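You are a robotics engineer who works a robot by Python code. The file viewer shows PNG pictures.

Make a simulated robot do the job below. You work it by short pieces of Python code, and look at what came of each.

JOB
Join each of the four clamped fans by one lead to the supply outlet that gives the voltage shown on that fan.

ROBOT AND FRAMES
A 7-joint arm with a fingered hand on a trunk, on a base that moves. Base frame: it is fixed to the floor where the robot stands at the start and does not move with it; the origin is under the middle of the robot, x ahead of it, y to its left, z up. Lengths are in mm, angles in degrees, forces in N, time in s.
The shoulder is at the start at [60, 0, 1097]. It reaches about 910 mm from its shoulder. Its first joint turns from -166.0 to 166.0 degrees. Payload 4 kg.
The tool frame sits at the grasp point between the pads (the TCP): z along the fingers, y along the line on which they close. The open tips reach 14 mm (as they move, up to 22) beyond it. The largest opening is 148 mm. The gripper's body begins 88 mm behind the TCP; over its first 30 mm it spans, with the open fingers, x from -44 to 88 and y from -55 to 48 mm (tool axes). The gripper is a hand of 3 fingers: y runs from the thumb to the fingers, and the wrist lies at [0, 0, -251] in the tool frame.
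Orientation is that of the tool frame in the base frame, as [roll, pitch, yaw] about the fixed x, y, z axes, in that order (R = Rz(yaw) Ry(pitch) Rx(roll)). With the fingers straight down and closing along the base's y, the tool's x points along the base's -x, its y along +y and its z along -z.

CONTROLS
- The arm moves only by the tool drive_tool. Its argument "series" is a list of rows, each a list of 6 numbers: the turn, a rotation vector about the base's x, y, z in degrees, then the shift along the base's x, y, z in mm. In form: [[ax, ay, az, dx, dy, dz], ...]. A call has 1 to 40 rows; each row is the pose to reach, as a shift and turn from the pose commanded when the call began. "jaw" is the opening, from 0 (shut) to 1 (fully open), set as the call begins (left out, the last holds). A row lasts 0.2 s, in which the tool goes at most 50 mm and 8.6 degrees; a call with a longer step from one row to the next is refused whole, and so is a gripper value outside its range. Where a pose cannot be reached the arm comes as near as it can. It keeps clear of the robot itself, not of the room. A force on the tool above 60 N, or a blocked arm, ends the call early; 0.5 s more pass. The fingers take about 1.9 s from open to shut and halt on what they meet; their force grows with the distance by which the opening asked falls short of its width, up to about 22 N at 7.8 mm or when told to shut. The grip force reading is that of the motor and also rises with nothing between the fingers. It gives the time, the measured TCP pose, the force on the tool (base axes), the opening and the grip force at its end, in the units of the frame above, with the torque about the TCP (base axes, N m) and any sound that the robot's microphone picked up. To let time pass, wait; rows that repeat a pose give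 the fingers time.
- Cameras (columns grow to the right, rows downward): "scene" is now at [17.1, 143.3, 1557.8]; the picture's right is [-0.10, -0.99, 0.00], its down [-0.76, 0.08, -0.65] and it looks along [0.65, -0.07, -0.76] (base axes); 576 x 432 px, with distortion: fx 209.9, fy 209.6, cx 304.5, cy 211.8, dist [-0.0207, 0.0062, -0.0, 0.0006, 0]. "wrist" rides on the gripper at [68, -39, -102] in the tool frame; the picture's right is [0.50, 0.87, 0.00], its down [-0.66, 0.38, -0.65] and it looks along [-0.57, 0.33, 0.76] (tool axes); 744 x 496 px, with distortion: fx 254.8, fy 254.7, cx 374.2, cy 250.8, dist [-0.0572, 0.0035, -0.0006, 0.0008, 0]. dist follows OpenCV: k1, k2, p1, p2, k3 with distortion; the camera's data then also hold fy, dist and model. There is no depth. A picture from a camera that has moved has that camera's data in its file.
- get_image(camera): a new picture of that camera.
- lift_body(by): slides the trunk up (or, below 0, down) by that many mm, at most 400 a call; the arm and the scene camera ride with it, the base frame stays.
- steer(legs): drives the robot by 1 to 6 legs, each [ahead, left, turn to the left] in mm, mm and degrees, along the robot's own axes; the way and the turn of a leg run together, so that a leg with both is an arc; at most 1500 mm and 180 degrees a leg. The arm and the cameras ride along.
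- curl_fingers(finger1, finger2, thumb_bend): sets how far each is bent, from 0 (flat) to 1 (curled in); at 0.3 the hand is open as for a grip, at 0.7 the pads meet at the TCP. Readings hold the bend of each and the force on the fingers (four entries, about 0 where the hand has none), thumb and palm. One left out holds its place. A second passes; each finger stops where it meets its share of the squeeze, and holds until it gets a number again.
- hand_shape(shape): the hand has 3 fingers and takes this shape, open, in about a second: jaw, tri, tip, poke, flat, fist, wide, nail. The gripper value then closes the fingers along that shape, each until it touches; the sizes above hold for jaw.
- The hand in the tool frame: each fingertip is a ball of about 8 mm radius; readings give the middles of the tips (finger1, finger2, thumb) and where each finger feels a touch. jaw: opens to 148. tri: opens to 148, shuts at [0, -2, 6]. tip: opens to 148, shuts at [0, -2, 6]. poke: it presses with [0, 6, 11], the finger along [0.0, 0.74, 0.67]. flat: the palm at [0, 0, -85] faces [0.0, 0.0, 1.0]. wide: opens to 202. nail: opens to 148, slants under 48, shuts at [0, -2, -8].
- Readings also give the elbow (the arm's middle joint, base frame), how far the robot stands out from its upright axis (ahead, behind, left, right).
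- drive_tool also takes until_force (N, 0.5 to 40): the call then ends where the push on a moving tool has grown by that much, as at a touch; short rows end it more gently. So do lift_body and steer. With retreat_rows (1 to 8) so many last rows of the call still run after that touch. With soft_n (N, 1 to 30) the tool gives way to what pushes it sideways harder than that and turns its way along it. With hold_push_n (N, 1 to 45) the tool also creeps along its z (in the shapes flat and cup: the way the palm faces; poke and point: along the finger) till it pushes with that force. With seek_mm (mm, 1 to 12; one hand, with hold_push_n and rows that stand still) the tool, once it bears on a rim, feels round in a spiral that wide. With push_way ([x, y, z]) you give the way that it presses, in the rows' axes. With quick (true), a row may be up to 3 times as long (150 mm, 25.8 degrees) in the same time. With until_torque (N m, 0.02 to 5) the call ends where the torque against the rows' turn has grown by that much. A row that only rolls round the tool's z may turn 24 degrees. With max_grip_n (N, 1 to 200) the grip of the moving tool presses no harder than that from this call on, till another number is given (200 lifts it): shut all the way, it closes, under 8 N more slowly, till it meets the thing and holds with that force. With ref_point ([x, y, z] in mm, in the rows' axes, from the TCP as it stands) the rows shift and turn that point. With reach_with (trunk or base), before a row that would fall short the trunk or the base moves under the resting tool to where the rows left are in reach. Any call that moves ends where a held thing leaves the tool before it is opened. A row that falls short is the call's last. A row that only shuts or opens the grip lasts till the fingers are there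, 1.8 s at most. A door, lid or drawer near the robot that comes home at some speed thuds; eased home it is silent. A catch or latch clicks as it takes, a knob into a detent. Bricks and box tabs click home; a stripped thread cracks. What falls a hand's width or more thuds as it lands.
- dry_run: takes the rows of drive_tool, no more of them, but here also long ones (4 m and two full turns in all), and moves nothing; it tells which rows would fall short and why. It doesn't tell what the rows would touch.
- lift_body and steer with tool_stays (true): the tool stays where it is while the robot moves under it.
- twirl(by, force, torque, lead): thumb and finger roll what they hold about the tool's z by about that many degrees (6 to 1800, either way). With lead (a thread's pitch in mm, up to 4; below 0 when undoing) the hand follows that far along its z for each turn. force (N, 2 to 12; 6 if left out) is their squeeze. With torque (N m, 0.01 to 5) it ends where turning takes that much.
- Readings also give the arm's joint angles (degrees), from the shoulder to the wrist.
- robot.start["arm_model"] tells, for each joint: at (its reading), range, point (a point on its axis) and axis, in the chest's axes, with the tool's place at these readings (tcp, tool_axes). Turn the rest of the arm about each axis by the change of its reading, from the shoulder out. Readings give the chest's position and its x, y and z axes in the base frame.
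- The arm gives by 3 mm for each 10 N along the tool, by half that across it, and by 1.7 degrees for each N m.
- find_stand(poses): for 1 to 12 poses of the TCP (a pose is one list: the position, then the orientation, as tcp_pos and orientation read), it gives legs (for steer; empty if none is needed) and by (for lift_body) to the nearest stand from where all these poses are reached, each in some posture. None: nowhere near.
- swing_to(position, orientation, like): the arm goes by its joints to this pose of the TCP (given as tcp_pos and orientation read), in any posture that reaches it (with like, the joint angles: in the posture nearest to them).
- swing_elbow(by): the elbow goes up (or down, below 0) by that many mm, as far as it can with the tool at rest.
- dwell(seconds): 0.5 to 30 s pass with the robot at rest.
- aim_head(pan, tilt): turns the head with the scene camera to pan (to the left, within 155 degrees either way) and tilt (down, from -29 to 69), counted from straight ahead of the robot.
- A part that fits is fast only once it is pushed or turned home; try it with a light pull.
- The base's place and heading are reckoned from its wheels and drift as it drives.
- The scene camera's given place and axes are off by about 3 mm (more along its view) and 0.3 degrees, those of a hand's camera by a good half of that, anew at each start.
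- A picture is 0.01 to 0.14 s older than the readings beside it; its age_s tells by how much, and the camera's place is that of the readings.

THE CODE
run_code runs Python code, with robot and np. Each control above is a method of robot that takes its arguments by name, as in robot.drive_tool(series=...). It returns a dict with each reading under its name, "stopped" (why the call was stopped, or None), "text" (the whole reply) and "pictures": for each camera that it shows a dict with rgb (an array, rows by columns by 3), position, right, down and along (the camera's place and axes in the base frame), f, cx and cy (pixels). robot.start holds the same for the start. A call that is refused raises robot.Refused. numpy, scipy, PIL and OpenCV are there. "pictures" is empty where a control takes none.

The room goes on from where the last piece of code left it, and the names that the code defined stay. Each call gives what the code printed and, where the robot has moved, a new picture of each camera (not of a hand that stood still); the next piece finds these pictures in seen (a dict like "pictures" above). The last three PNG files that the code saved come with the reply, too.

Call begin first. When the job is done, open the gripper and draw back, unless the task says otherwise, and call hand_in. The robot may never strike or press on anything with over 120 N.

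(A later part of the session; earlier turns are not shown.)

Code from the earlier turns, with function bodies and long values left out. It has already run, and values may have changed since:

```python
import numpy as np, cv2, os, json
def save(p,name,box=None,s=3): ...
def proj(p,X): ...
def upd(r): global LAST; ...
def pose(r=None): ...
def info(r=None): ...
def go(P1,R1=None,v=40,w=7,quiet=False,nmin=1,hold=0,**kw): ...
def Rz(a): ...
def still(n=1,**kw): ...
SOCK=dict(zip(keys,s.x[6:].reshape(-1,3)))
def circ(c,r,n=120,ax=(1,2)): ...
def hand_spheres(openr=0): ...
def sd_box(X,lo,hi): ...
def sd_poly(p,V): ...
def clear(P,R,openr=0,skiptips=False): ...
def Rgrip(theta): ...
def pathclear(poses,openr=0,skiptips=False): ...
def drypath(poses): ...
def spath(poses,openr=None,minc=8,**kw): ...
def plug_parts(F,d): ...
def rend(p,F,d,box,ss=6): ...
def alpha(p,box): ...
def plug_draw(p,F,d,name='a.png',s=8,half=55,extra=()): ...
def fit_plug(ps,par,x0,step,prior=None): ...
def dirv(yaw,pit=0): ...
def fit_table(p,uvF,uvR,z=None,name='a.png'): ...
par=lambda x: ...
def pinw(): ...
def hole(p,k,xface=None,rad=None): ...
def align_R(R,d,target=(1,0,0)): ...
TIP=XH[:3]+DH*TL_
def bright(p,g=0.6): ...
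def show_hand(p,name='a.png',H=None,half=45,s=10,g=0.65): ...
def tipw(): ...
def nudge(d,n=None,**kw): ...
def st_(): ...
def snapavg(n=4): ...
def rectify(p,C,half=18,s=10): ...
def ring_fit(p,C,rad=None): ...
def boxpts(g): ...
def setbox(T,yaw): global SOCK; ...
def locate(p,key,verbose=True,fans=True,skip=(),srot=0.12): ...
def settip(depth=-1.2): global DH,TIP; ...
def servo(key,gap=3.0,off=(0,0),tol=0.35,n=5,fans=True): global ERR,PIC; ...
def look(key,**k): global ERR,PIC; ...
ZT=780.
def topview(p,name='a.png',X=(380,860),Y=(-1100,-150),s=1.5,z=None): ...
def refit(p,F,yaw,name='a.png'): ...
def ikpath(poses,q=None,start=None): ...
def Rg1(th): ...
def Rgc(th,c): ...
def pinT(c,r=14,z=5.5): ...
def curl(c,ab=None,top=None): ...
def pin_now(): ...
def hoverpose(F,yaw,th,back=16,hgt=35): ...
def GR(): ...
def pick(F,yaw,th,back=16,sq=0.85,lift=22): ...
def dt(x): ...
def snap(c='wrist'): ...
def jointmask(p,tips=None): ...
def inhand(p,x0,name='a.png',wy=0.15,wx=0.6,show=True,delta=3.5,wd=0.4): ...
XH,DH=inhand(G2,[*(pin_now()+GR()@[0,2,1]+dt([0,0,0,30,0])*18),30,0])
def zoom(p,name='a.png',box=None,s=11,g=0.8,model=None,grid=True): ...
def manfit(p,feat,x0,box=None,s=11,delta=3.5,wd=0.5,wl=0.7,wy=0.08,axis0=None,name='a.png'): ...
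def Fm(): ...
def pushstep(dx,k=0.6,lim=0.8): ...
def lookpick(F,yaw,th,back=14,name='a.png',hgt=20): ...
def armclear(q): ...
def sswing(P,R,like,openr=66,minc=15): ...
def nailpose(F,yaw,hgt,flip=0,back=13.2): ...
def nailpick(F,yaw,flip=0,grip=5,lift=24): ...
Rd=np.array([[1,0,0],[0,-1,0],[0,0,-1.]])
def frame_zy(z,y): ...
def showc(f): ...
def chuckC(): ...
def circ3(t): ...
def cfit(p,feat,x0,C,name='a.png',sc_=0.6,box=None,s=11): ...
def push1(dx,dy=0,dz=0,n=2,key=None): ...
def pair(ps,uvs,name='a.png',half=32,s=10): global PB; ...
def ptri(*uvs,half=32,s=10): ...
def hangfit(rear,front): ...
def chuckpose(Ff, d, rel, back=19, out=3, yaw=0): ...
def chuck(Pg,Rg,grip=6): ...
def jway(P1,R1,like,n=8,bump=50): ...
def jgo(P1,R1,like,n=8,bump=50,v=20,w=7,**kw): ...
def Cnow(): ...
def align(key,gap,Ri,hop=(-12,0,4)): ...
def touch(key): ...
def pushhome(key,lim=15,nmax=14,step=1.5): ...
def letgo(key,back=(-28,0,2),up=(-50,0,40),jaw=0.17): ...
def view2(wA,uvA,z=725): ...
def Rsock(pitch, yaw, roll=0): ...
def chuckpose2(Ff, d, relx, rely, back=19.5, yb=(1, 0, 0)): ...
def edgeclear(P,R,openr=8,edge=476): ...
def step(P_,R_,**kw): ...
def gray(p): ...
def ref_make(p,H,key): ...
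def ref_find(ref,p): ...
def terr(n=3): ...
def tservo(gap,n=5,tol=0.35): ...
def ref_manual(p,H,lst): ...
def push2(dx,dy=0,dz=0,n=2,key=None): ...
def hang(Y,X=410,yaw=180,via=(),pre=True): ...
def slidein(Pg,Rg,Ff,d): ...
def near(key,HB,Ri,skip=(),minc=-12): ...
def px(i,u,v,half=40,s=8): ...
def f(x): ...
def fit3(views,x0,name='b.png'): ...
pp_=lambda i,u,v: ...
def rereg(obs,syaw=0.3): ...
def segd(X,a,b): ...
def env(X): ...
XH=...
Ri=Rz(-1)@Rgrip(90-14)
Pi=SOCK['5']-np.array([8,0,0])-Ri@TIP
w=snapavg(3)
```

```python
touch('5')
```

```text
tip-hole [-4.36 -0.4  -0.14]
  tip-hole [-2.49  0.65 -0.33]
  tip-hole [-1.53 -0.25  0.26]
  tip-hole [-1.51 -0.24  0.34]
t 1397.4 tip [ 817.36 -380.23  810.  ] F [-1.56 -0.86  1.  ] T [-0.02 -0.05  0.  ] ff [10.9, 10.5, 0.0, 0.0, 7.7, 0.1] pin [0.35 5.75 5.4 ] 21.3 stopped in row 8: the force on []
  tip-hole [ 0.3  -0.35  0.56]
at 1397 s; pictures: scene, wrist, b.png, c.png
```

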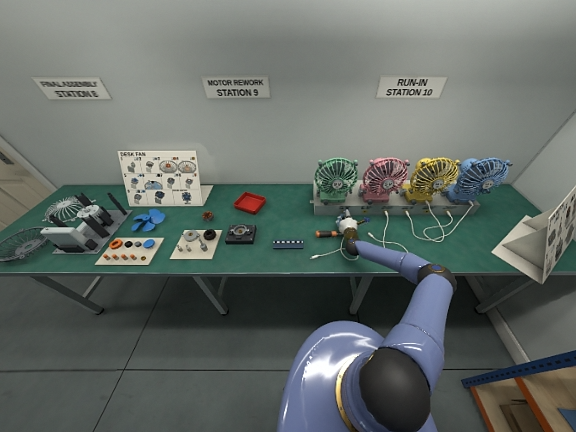

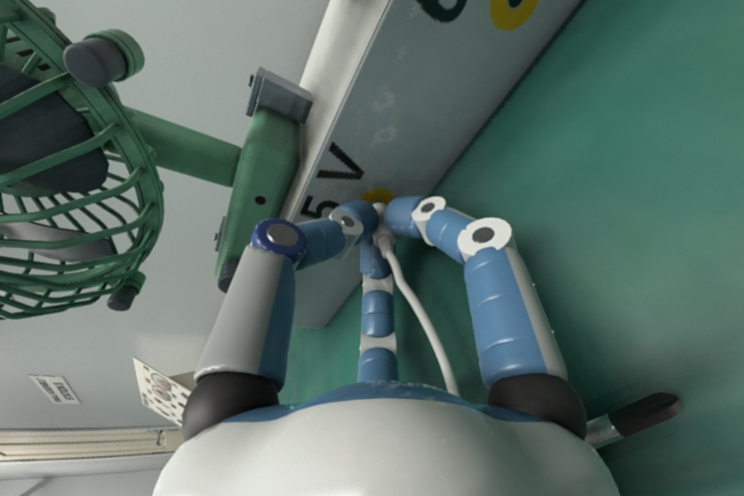

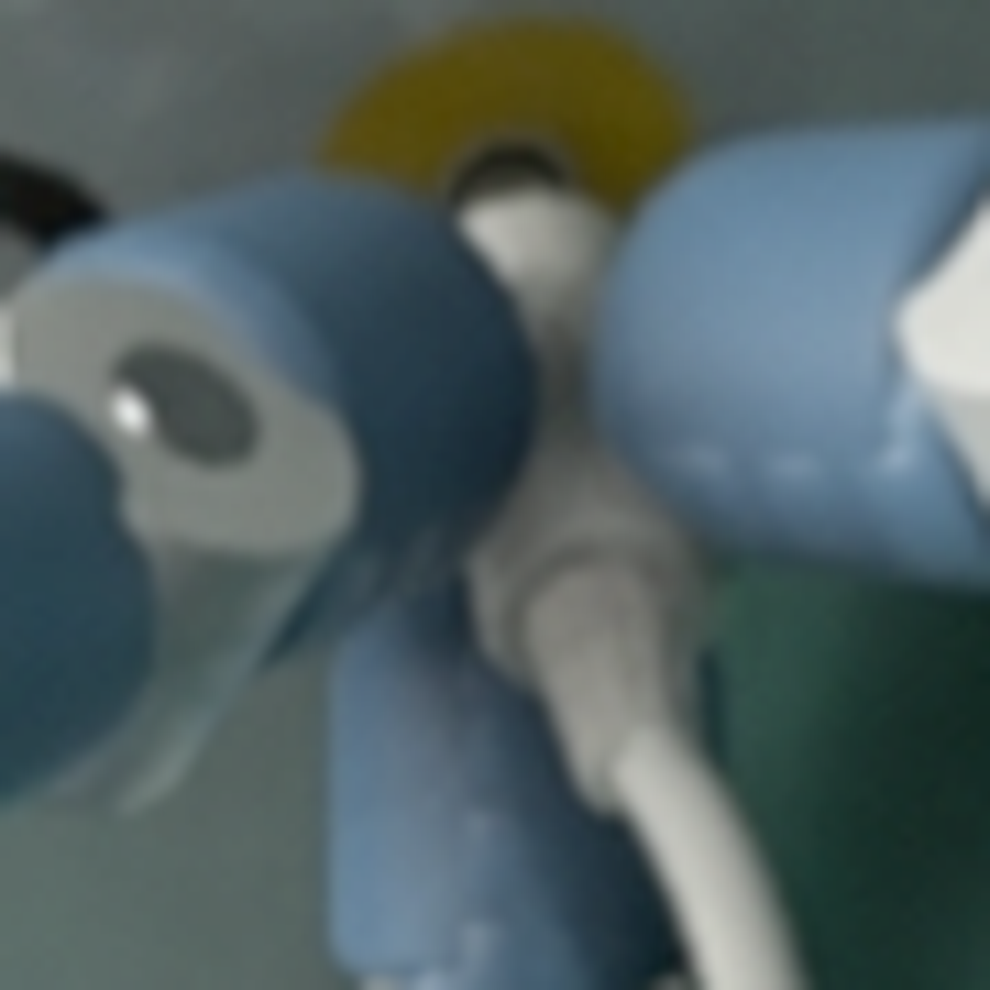

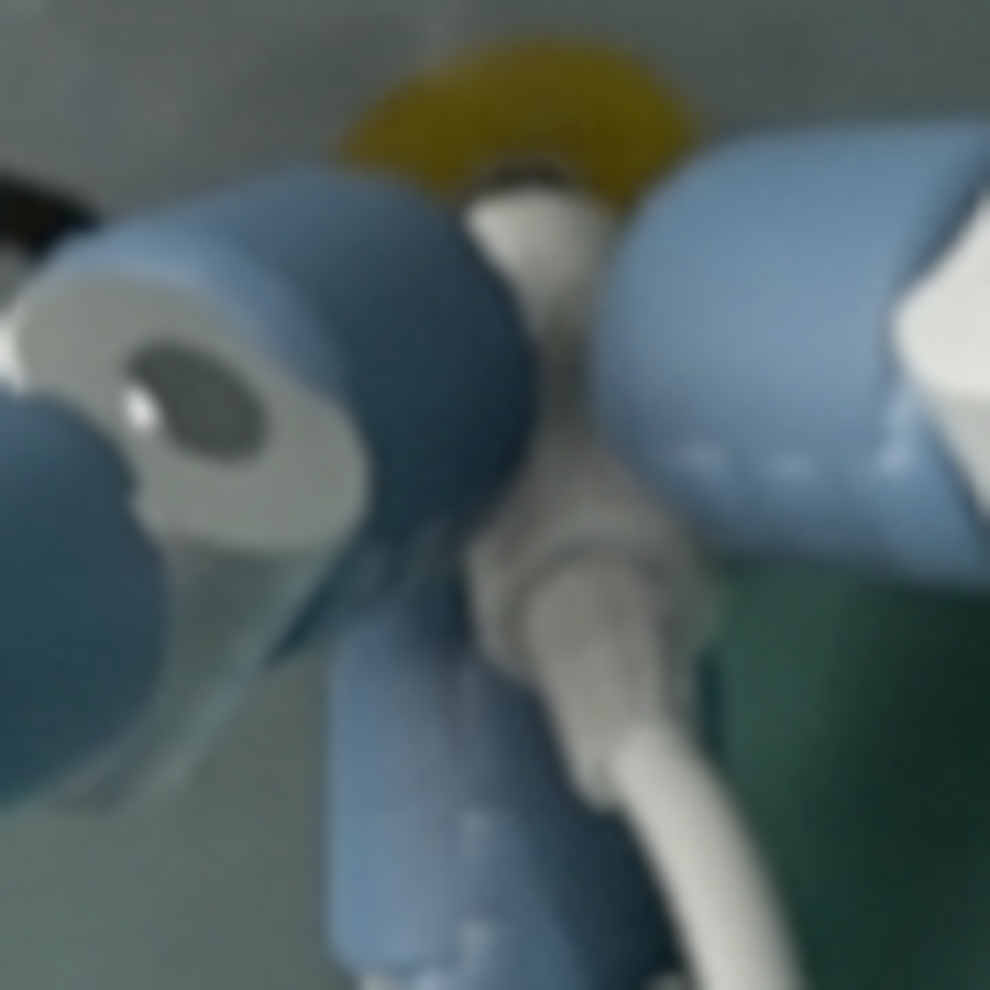

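```python
push2(1.5,key='5')
push2(1.2,0,-0.5,key='5')
push2(1.0,0,-0.8,key='5')
push2(1.0,0,-0.8,key='5')
zoom(PIC,'c.png'); zoom(PIC,'a.png',model=XH)
```

```text
F [-2.3  0.2  0.2] depth [ 0.6 -0.3  0.4] ff [10.9, 10.5] 6.8  
F [-4.  -0.1  0.1] depth [1.7 0.2 0.2] ff [11.7, 10.7] 7.3  
F [-5.4 -0.   0.9] depth [ 2.1  0.  -0.3] ff [11.7, 10.9] 7.9  
F [-7.1 -0.1  1. ] depth [ 2.6 -0.  -0.7] ff [12.2, 11.2] 8.3
at 1402 s; pictures: scene, wrist, c.png, a.png
```

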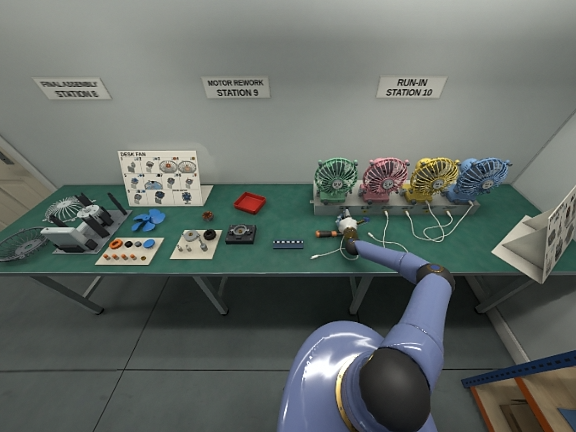

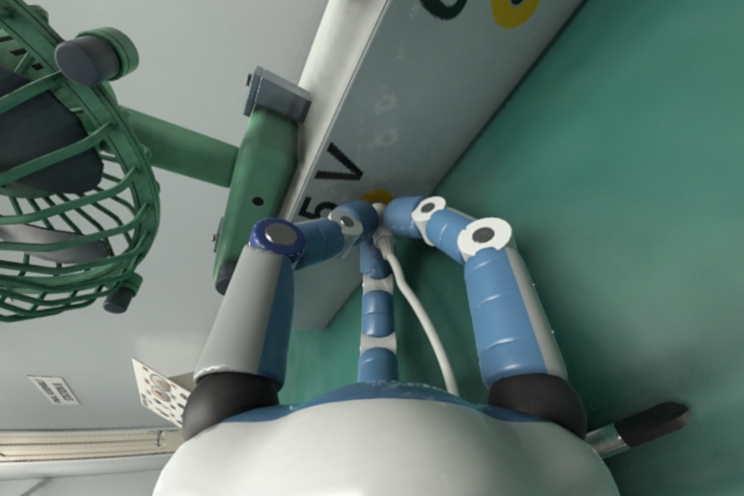

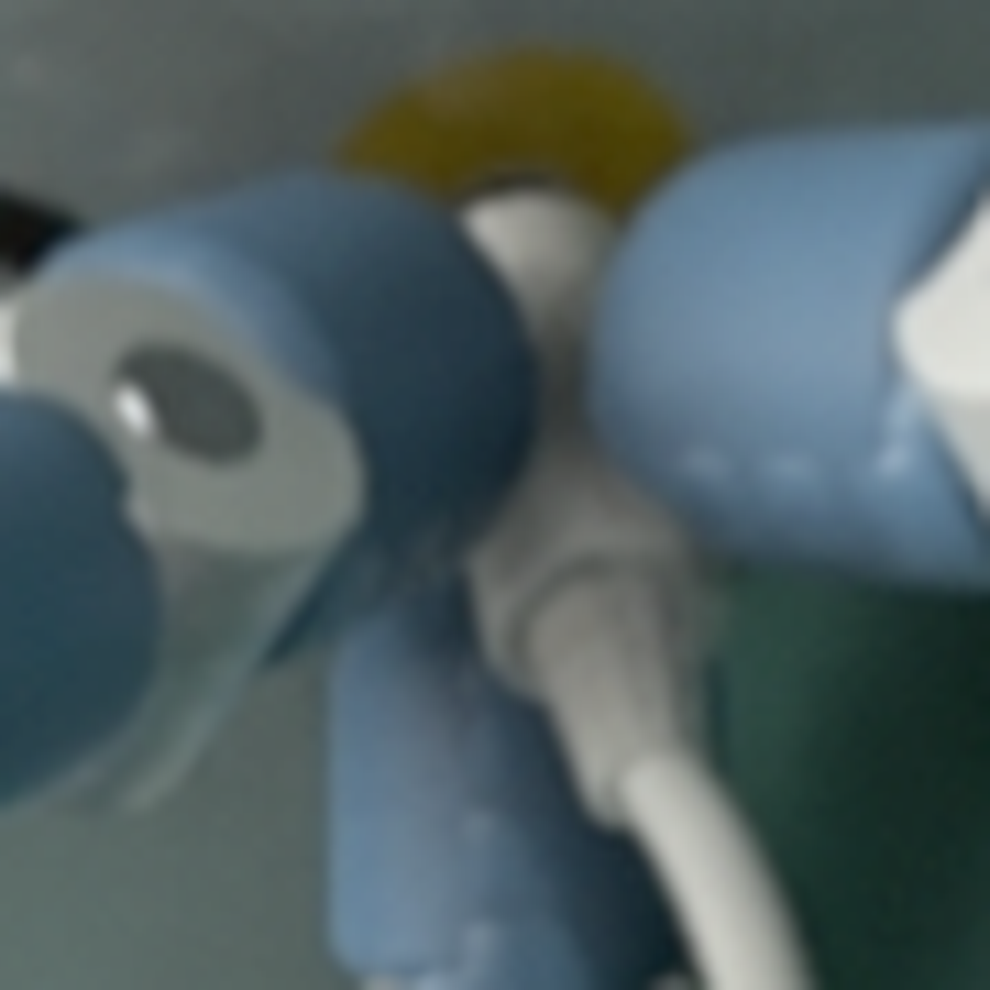

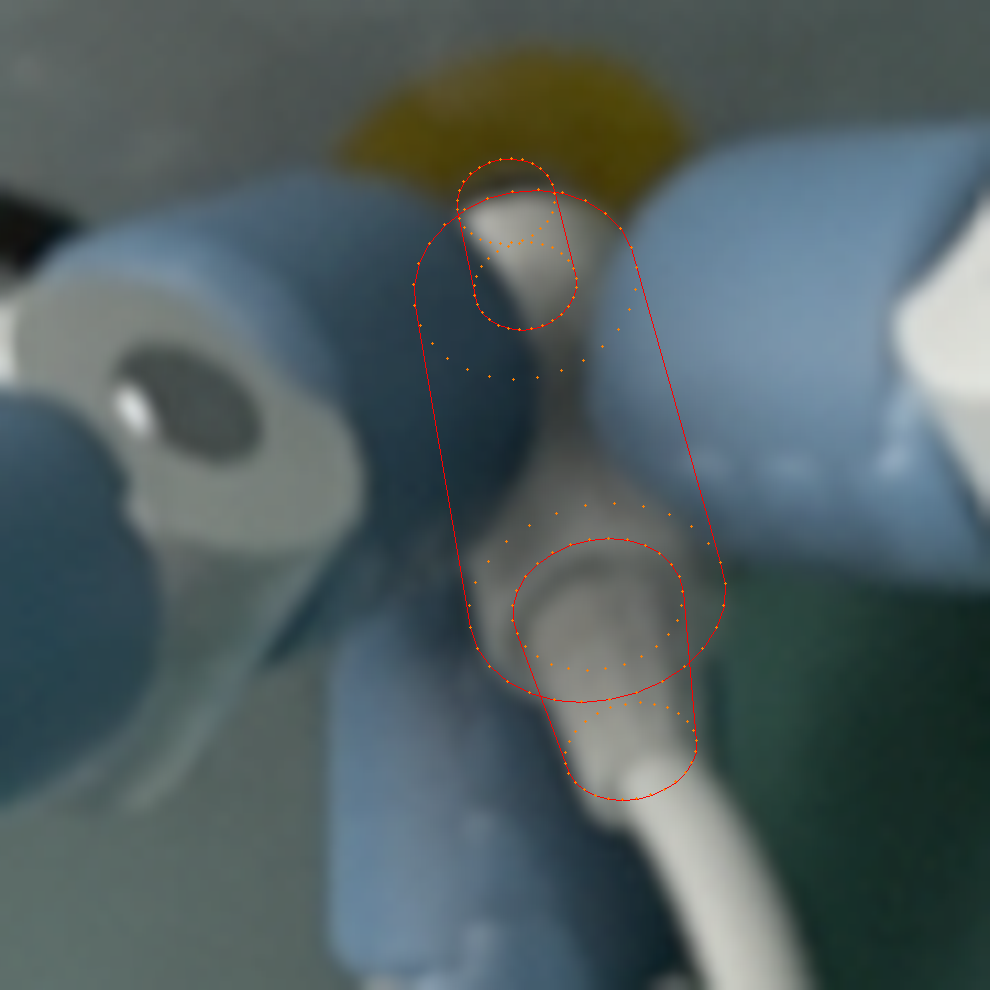

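```python
snapd=False
for i in range(9):
    F,hd=push2(1.4,0,-0.3 if (i<3 and not snapd) else 0,key='5')
    snapd=snapd or bool(hd)
    if F[0]<-(12.5 if snapd else 14.5): break
print(snapd); zoom(PIC,'c.png'); info()
```

```text
F [-9.1 -0.9  1.6] depth [ 3.5  0.2 -1.1] ff [12.8, 11.4] 8.7  
F [-10.6  -0.7   1.3] depth [ 4.1  0.6 -1.1] ff [13.8, 11.8] 8.9  
F [-8.4 -0.7  1.5] depth [ 6.6  0.5 -1.7] ff [13.3, 11.8] 8.9  
F [-8.  -0.6  1.9] depth [ 8.   0.4 -1.7] ff [13.1, 12.0] 8.9  snap
F [-11.   -0.5   0.9] depth [ 9.2  0.6 -1.4] ff [12.9, 12.7] 7.8  
F [-13.1  -0.9   1.7] depth [ 9.4  0.5 -1.6] ff [13.3, 12.7] 9.0  
True
t 1410.3 stop None P [ 795.01 -379.87  814.4 ] x [-0.01 -1.    0.  ] y [-0.24  0.   -0.97] z [ 0.97 -0.01 -0.24]
  F [-13.    -1.41   1.7 ] T [-0.01  0.01  0.01] w 9.6 gf 11.3 ff [13.3, 12.7, 0.0, 0.0, 9.0, 0.0] tips [[11.1, 7.8, 5.3], [-9.9, 7.6, 4.7], [0.0, -8.1, 4.2]]
  q [47.4, 103.4, 63.6, 82.6, -21.6, -41.2, 115.7] elbow [ 317.01 -538.34 1024.6 ] base [   9.69 -319.85] 0.3 chest z 1122.3 [('touch', [[5.7, 5.4, 5.2], [-5.3, 4.6, 4.4], [-0.4, -2.6, 6.2]])]
at 1410 s; pictures: scene, wrist, c.png
```

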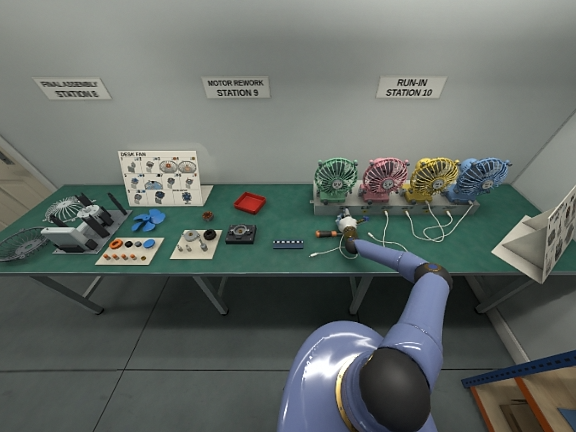

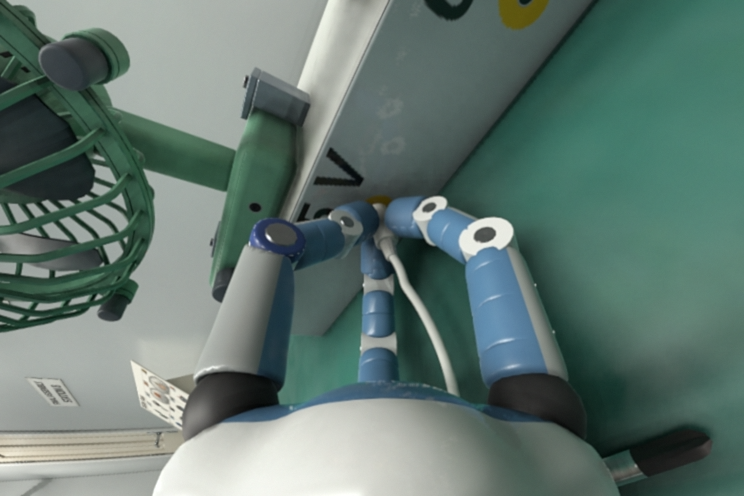

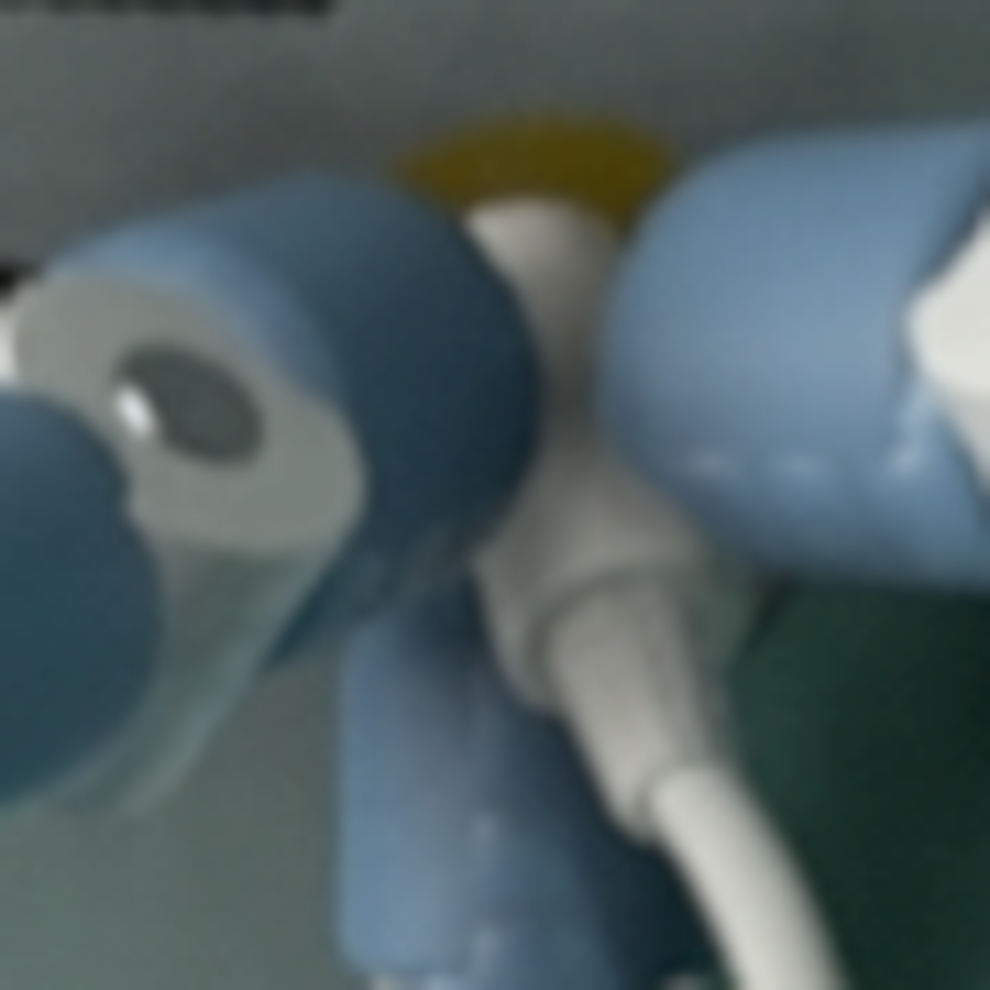

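```python
letgo('5',back=(-24,0,5),up=(-45,0,48))
P,R=pose()
spath([(np.array([630,-380,950.]),R)],v=12,quiet=True)
w=snapavg(2); save(w,'a.png',s=2)
```

```text
F [-6.2 -0.4  2. ] depth  ff [12.0, 11.9] 8.4  
F [-3.8 -0.6  1.5] depth  ff [11.6, 11.1] 8.0  
F [-0.2 -0.7  2.1] depth  ff [10.8, 10.2] 7.9  
F [ 2.2 -0.3  1.2] depth  ff [11.0, 10.0] 7.3  
F [ 1.7 -0.1  1.8] depth [ 7.3 -0.3 -2.5] ff [11.0, 10.1] 8.9  
F [ 0.2 -1.8  1. ] depth  ff [11.4, 9.8] 8.7  
t 1424.4 stop None P [ 752.24 -380.98  858.6 ] x [-0.01 -1.   -0.  ] y [-0.24  0.   -0.97] z [ 0.97 -0.01 -0.24]
  F [-0.07  0.35  0.4 ] T [-0.01 -0.01  0.04] w 24.8 gf 0.1 ff [0.1, 0.0, 0.0, 0.1, 0.0, 0.0] tips [[18.5, 9.6, 6.2], [-17.9, 10.0, 5.9], [0.5, -21.0, 5.4]]
  q [54.7, 97.2, 63.2, 98.9, -16.2, -47.7, 111.4] elbow [ 292.   -573.77 1062.6 ] base [   9.69 -319.85] 0.3 chest z 1121.7 []
clear {'driver': 40.5}
at 1427 s; pictures: scene, wrist, a.png
```

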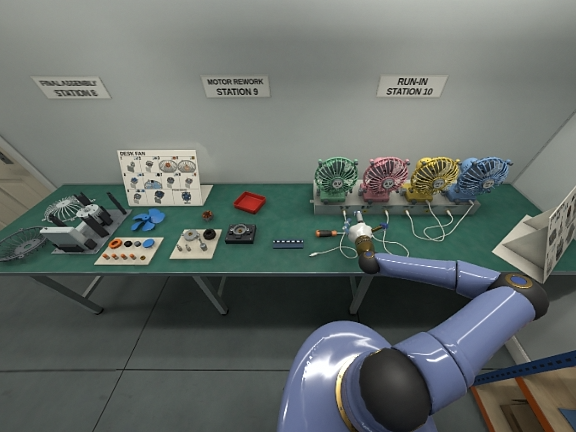

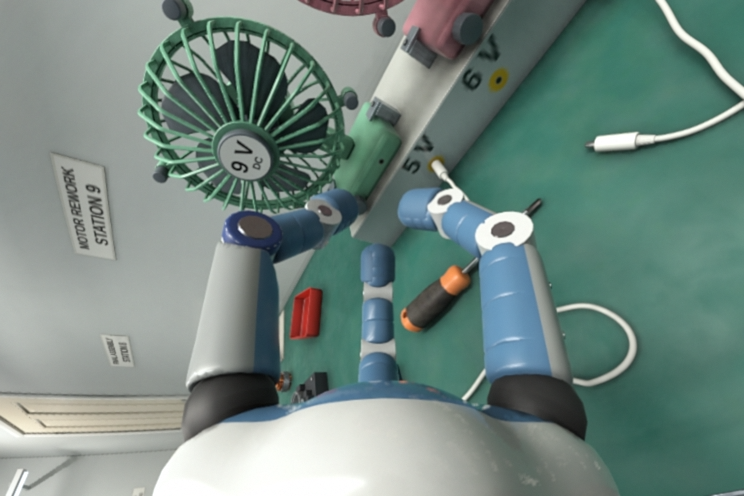

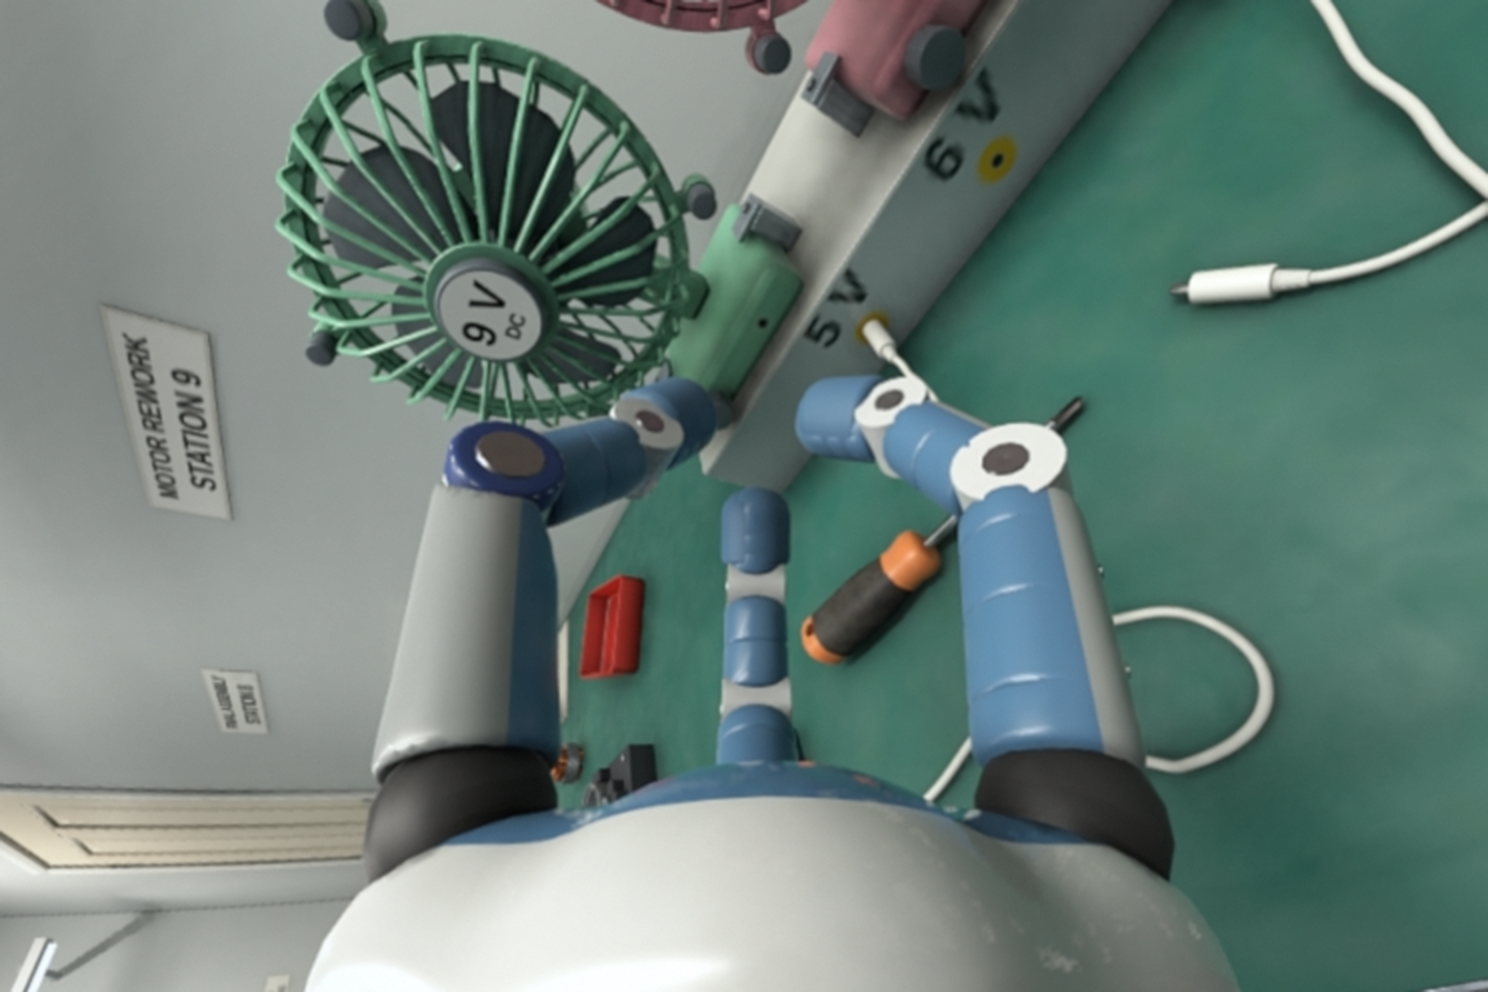

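```python
jgo(np.array([480,-420,1000.]),Rz(90)@Rd,[58,38,49,122,-45,41,22],8,20,v=25,w=8)
upd(robot.hand_shape(shape='nail')); still(3,jaw=0.5,max_grip_n=200); info()
w=snapavg(2); topview(w,'a.png',X=(450,850),Y=(-720,-130),s=2.2)
sc=snap('scene'); topview(sc,'b.png',X=(450,850),Y=(-720,-130),s=2.2)
```

```text
clear {}
q [67.0, 55.9, 65.4, 121.2, -35.2, 0.0, 77.9] 
clear {}
q [69.4, 46.5, 78.7, 110.1, -50.2, 68.4, 28.2] 
t 1436.4 stop None P [ 478.31 -419.38 1000.2 ] x [-0.    1.   -0.01] y [ 1.  0. -0.] z [ 0.   -0.01 -1.  ]
  F [0.38 0.38 0.1 ] T [ 0.   -0.02  0.01] w 73.5 gf 0.1 ff [0.1, 0.0, 0.1, 0.0, 0.1, 0.1] tips [[38.2, 21.3, 5.9], [-39.2, 22.3, 6.2], [-1.0, -44.9, 5.8]]
  q [69.2, 46.5, 78.6, 110.1, -50.2, 68.4, 28.4] elbow [ 196.27 -545.11 1349.9 ] base [   9.69 -319.85] 0.3 chest z 1122.0 []
at 1436 s; pictures: scene, wrist, a.png, b.png
```

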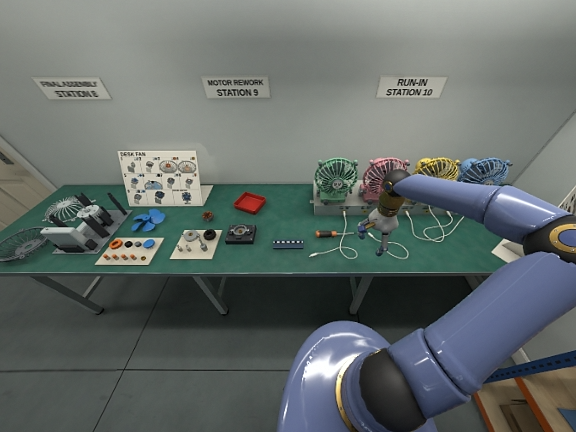

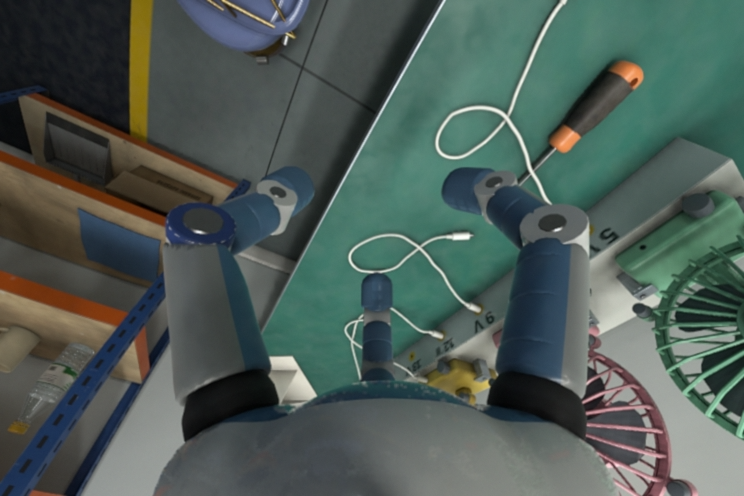

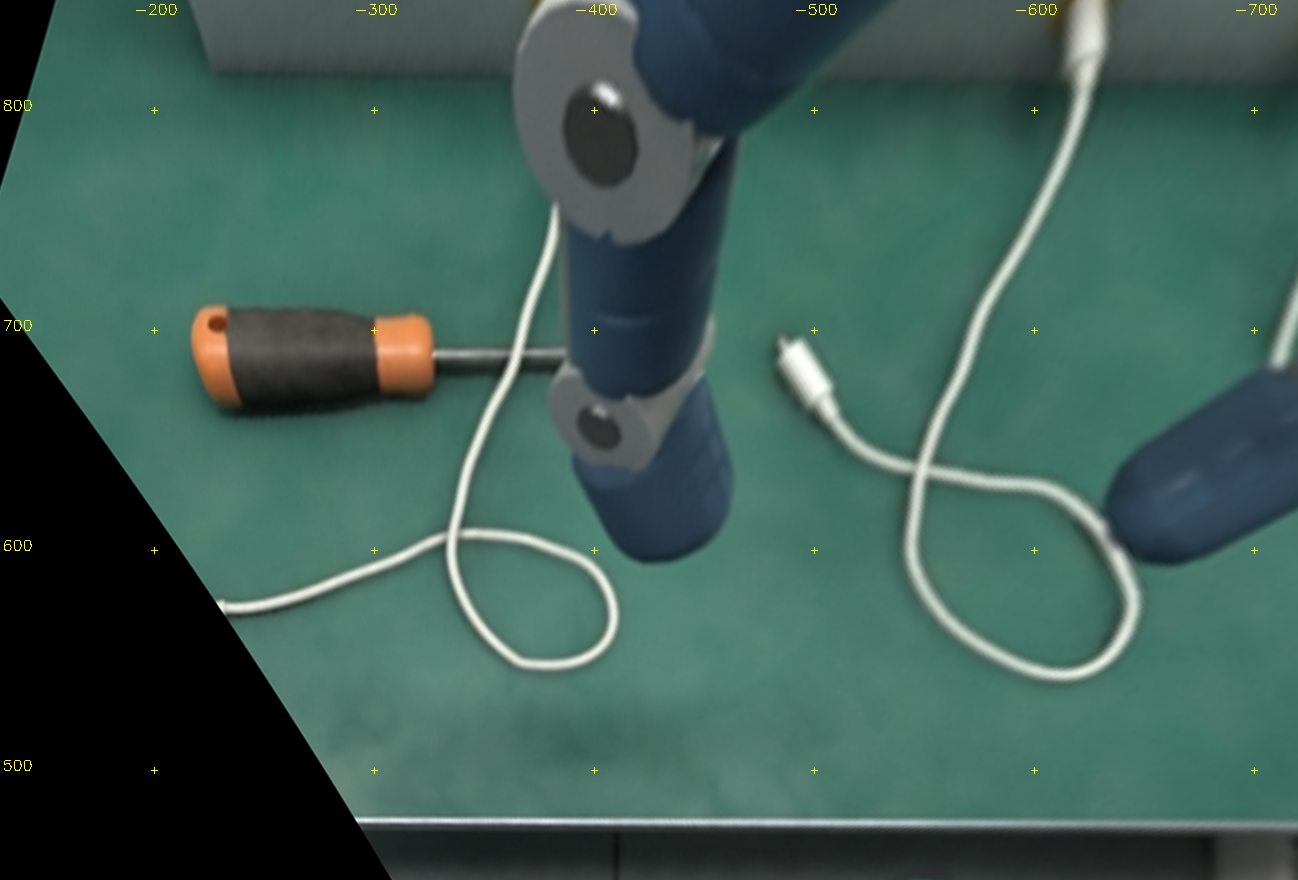

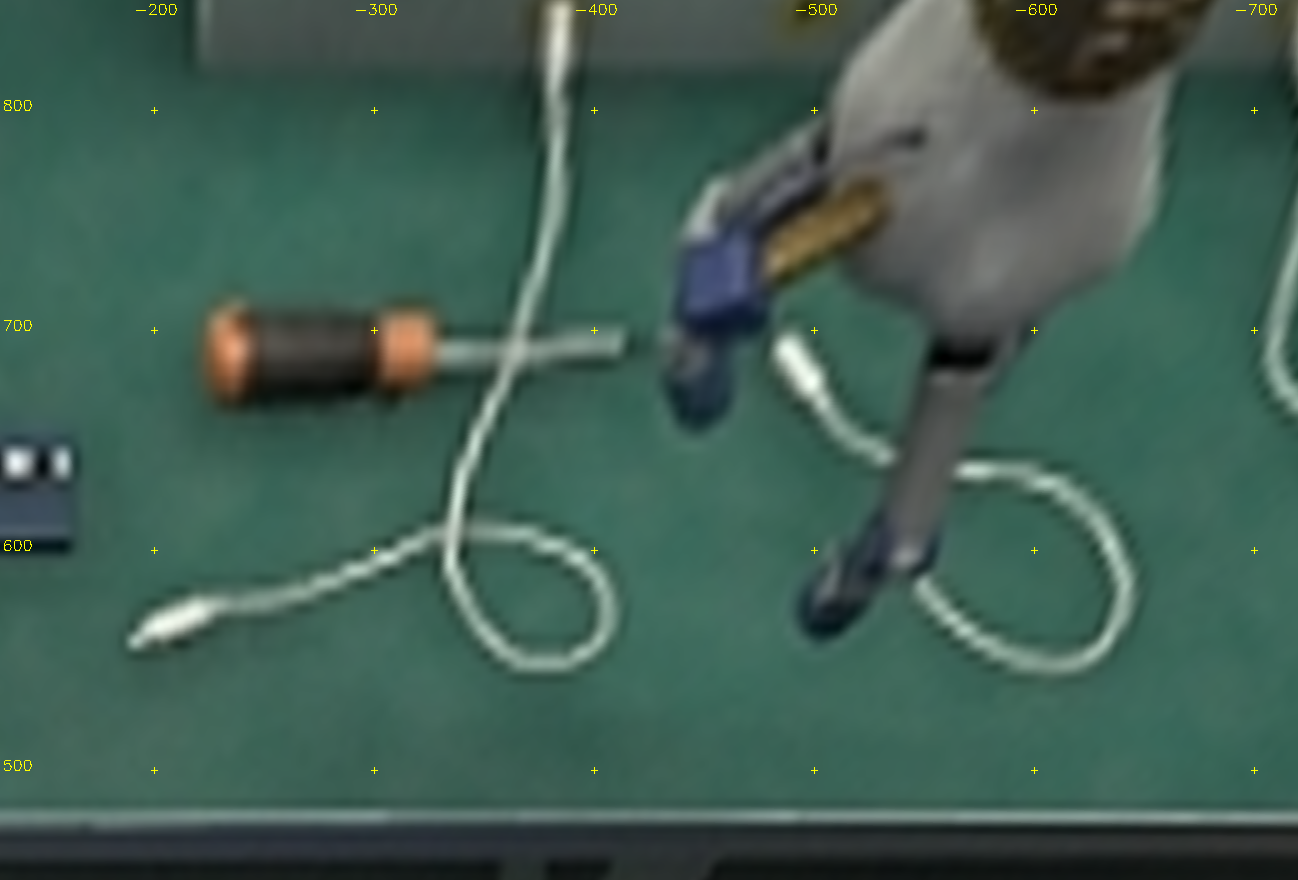

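```python
F=np.array([692,-488,ZT+6.]); yaw=33
for fl in (0,1):
    P_,R_=nailpose(F,yaw,60,fl); P0,_=nailpose(F,yaw,0,fl)
    print(fl,clear(P_,R_,25),clear(P0,R_,8)); ikpath([(np.array([600,-480,920.]),R_),(P_,R_),(P0,R_)])
```

```text
0 {'bench': 46.5, 'guard': 46.4, 'foot': 59.2, 'driver': 52.9} {'bench': -13.5, 'guard': 39.3, 'driver': 33.9}
[ 600. -480.  920.] [ 48.  60.  56.  80. -51.  67.  71.] 0.0 elbow [ 295. -526. 1274.]
[ 683.65 -499.38  840.  ] [ 33.  79.  52.  45. -54.  73.  59.] 0.0 elbow [ 367. -481. 1164.]
[ 683.65 -499.38  780.  ] [ 32.  85.  50.  41. -55.  69.  58.] 0.0 elbow [ 373. -474. 1126.]
1 {'bench': 46.5, 'guard': 56.1, 'driver': 43.7} {'bench': -13.5, 'guard': 46.1, 'driver': 19.4}
[ 600. -480.  920.] [  55.   75.   79.   80.  -73.   82. -101.] 0.0 elbow [ 288. -568. 1205.]
[ 678.21 -491.    840.  ] [  39.   86.   74.   49.  -76.   81. -114.] 0.0 elbow [ 356. -504. 1135.]
[ 678.21 -491.    780.  ] [  37.   92.   72.   46.  -78.   76. -116.] 0.0 elbow [ 360. -496. 1101.]
at 1436 s; pictures: none, as the robot has not moved
```

```python
P_,R_=nailpose(F,yaw,60,0)
spath([(np.array([600,-480,920.]),R_),(P_,R_)],v=20,w=7,quiet=True); upd(robot.dwell(seconds=0.5))
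w=snapavg(2); uF=proj(w,F); uR=proj(w,F-26*dirv(yaw)); print(uF,uR)
F,yaw=fit_table(w,np.ravel(uF),np.ravel(uR))
```

```text
clear {'bench': 46.5, 'guard': 46.4, 'foot': 57.3, 'driver': 51.9}
[376.95 166.93] [357.93 198.1 ]
plug [ 688.09 -488.18   33.82] rms 0.187
at 1440 s; pictures: scene, wrist, a.png
```

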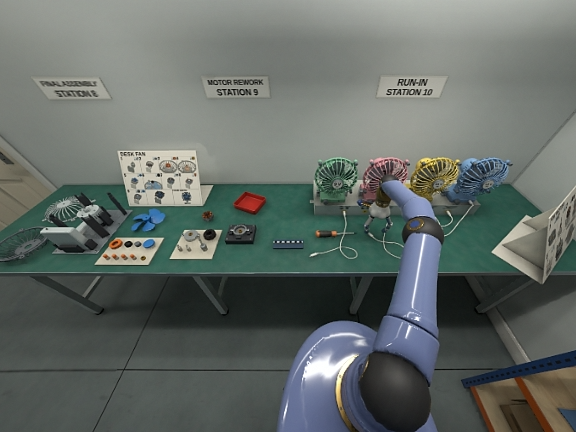

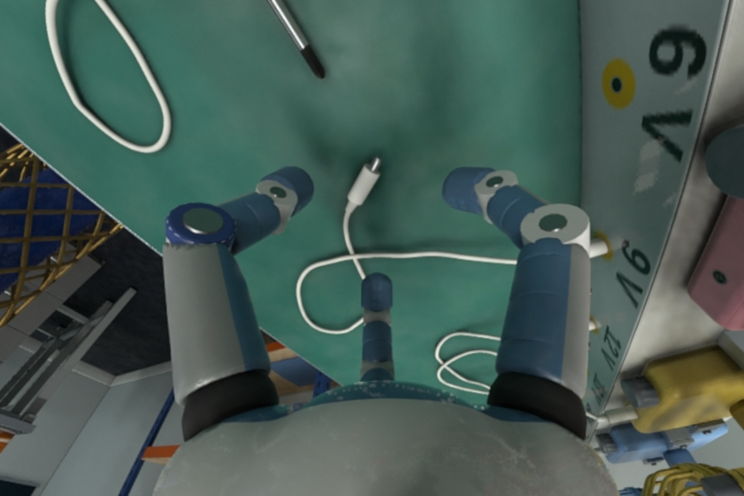

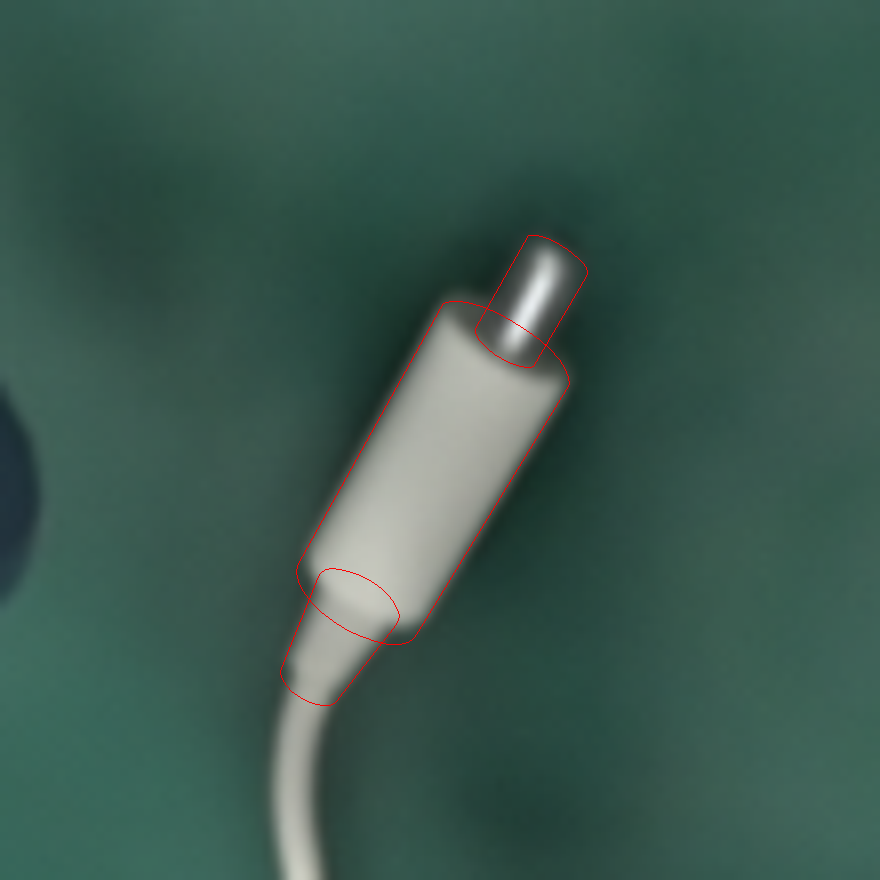

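```python
P_,R_=nailpose(F,yaw,26); go(P_,R_,v=8,jaw=0.3,quiet=True); upd(robot.dwell(seconds=0.5))
w=snapavg(2); F,yaw=refit(w,F,yaw)
nailpick(F,yaw,grip=6,lift=28)
w=snapavg(2); zoom(w,'b.png')
```

```text
plug [ 686.51 -488.77   33.63] 0.185
t 1446.8 stop stopped in row 14: the force on the tool changed by as much as was asked; the commanded pose now lies on the row's line, as far along as the tool got P [ 677.88 -501.79  780.4 ] x [ 0.83  0.55 -0.  ] y [ 0.55 -0.83 -0.  ] z [-0.  0. -1.]
  F [0.08 0.18 0.6 ] T [ 0.03 -0.    0.02] w 25.2 gf 0.0 ff [0.4, 0.3, 0.0, 0.0, 0.3, 0.1] tips [[17.4, 9.8, -7.8], [-17.2, 9.9, -7.5], [-0.4, -21.4, -7.9]]
  q [32.3, 83.6, 48.2, 43.4, -53.0, 68.4, 57.7] elbow [ 370.74 -479.39 1130.8 ] base [   9.78 -319.89] 0.3 chest z 1118.0 [('touch', [[16.8, 9.5, -0.4], [-15.4, 10.8, -0.2], [-0.4, -21.8, 0.5]])]
down [ 677.88 -501.79  780.4 ] [0.4, 0.3, 0.0, 0.0, 0.3, 0.1]
t 1448.9 stop None P [ 678.39 -500.59  779.6 ] x [ 0.83  0.55 -0.  ] y [ 0.55 -0.83 -0.01] z [-0.01  0.   -1.  ]
  F [-1.25 -0.12  3.  ] T [0.04 0.   0.02] w 14.3 gf 6.1 ff [2.4, 4.4, 0.1, 0.0, 7.1, 0.0] tips [[10.4, 6.7, -10.3], [-11.8, 7.5, -9.0], [-0.8, -14.6, -8.8]]
  q [32.4, 83.6, 48.2, 43.5, -52.9, 68.2, 57.7] elbow [ 370.74 -479.39 1130.8 ] base [   9.69 -319.85] 0.3 chest z 1118.0 [('touch', [[10.0, 1.3, -8.3], [-8.1, 2.5, -6.7], [0.7, -11.0, -5.3]])]
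t 1450.1 stop None P [ 679.19 -500.5   806.6 ] x [ 0.83  0.55 -0.  ] y [ 0.55 -0.83 -0.  ] z [-0.  0. -1.]
  F [ 0.03  0.32 -0.8 ] T [ 0.    0.   -0.03] w 14.2 gf 5.6 ff [2.6, 4.1, 0.0, 0.0, 6.2, 0.0] tips [[10.6, 7.6, -8.9], [-11.6, 7.4, -8.7], [-0.5, -16.4, -8.3]]
  q [33.1, 80.5, 48.3, 45.5, -51.8, 69.7, 58.1] elbow [ 368.26 -482.14 1151.5 ] base [   9.69 -319.85] 0.3 chest z 1118.0 [('touch', [[10.1, 0.1, -6.7], [-9.2, 1.7, -6.4], [1.0, -9.5, -6.9]])]
at 1450 s; pictures: scene, wrist, a.png, b.png
```

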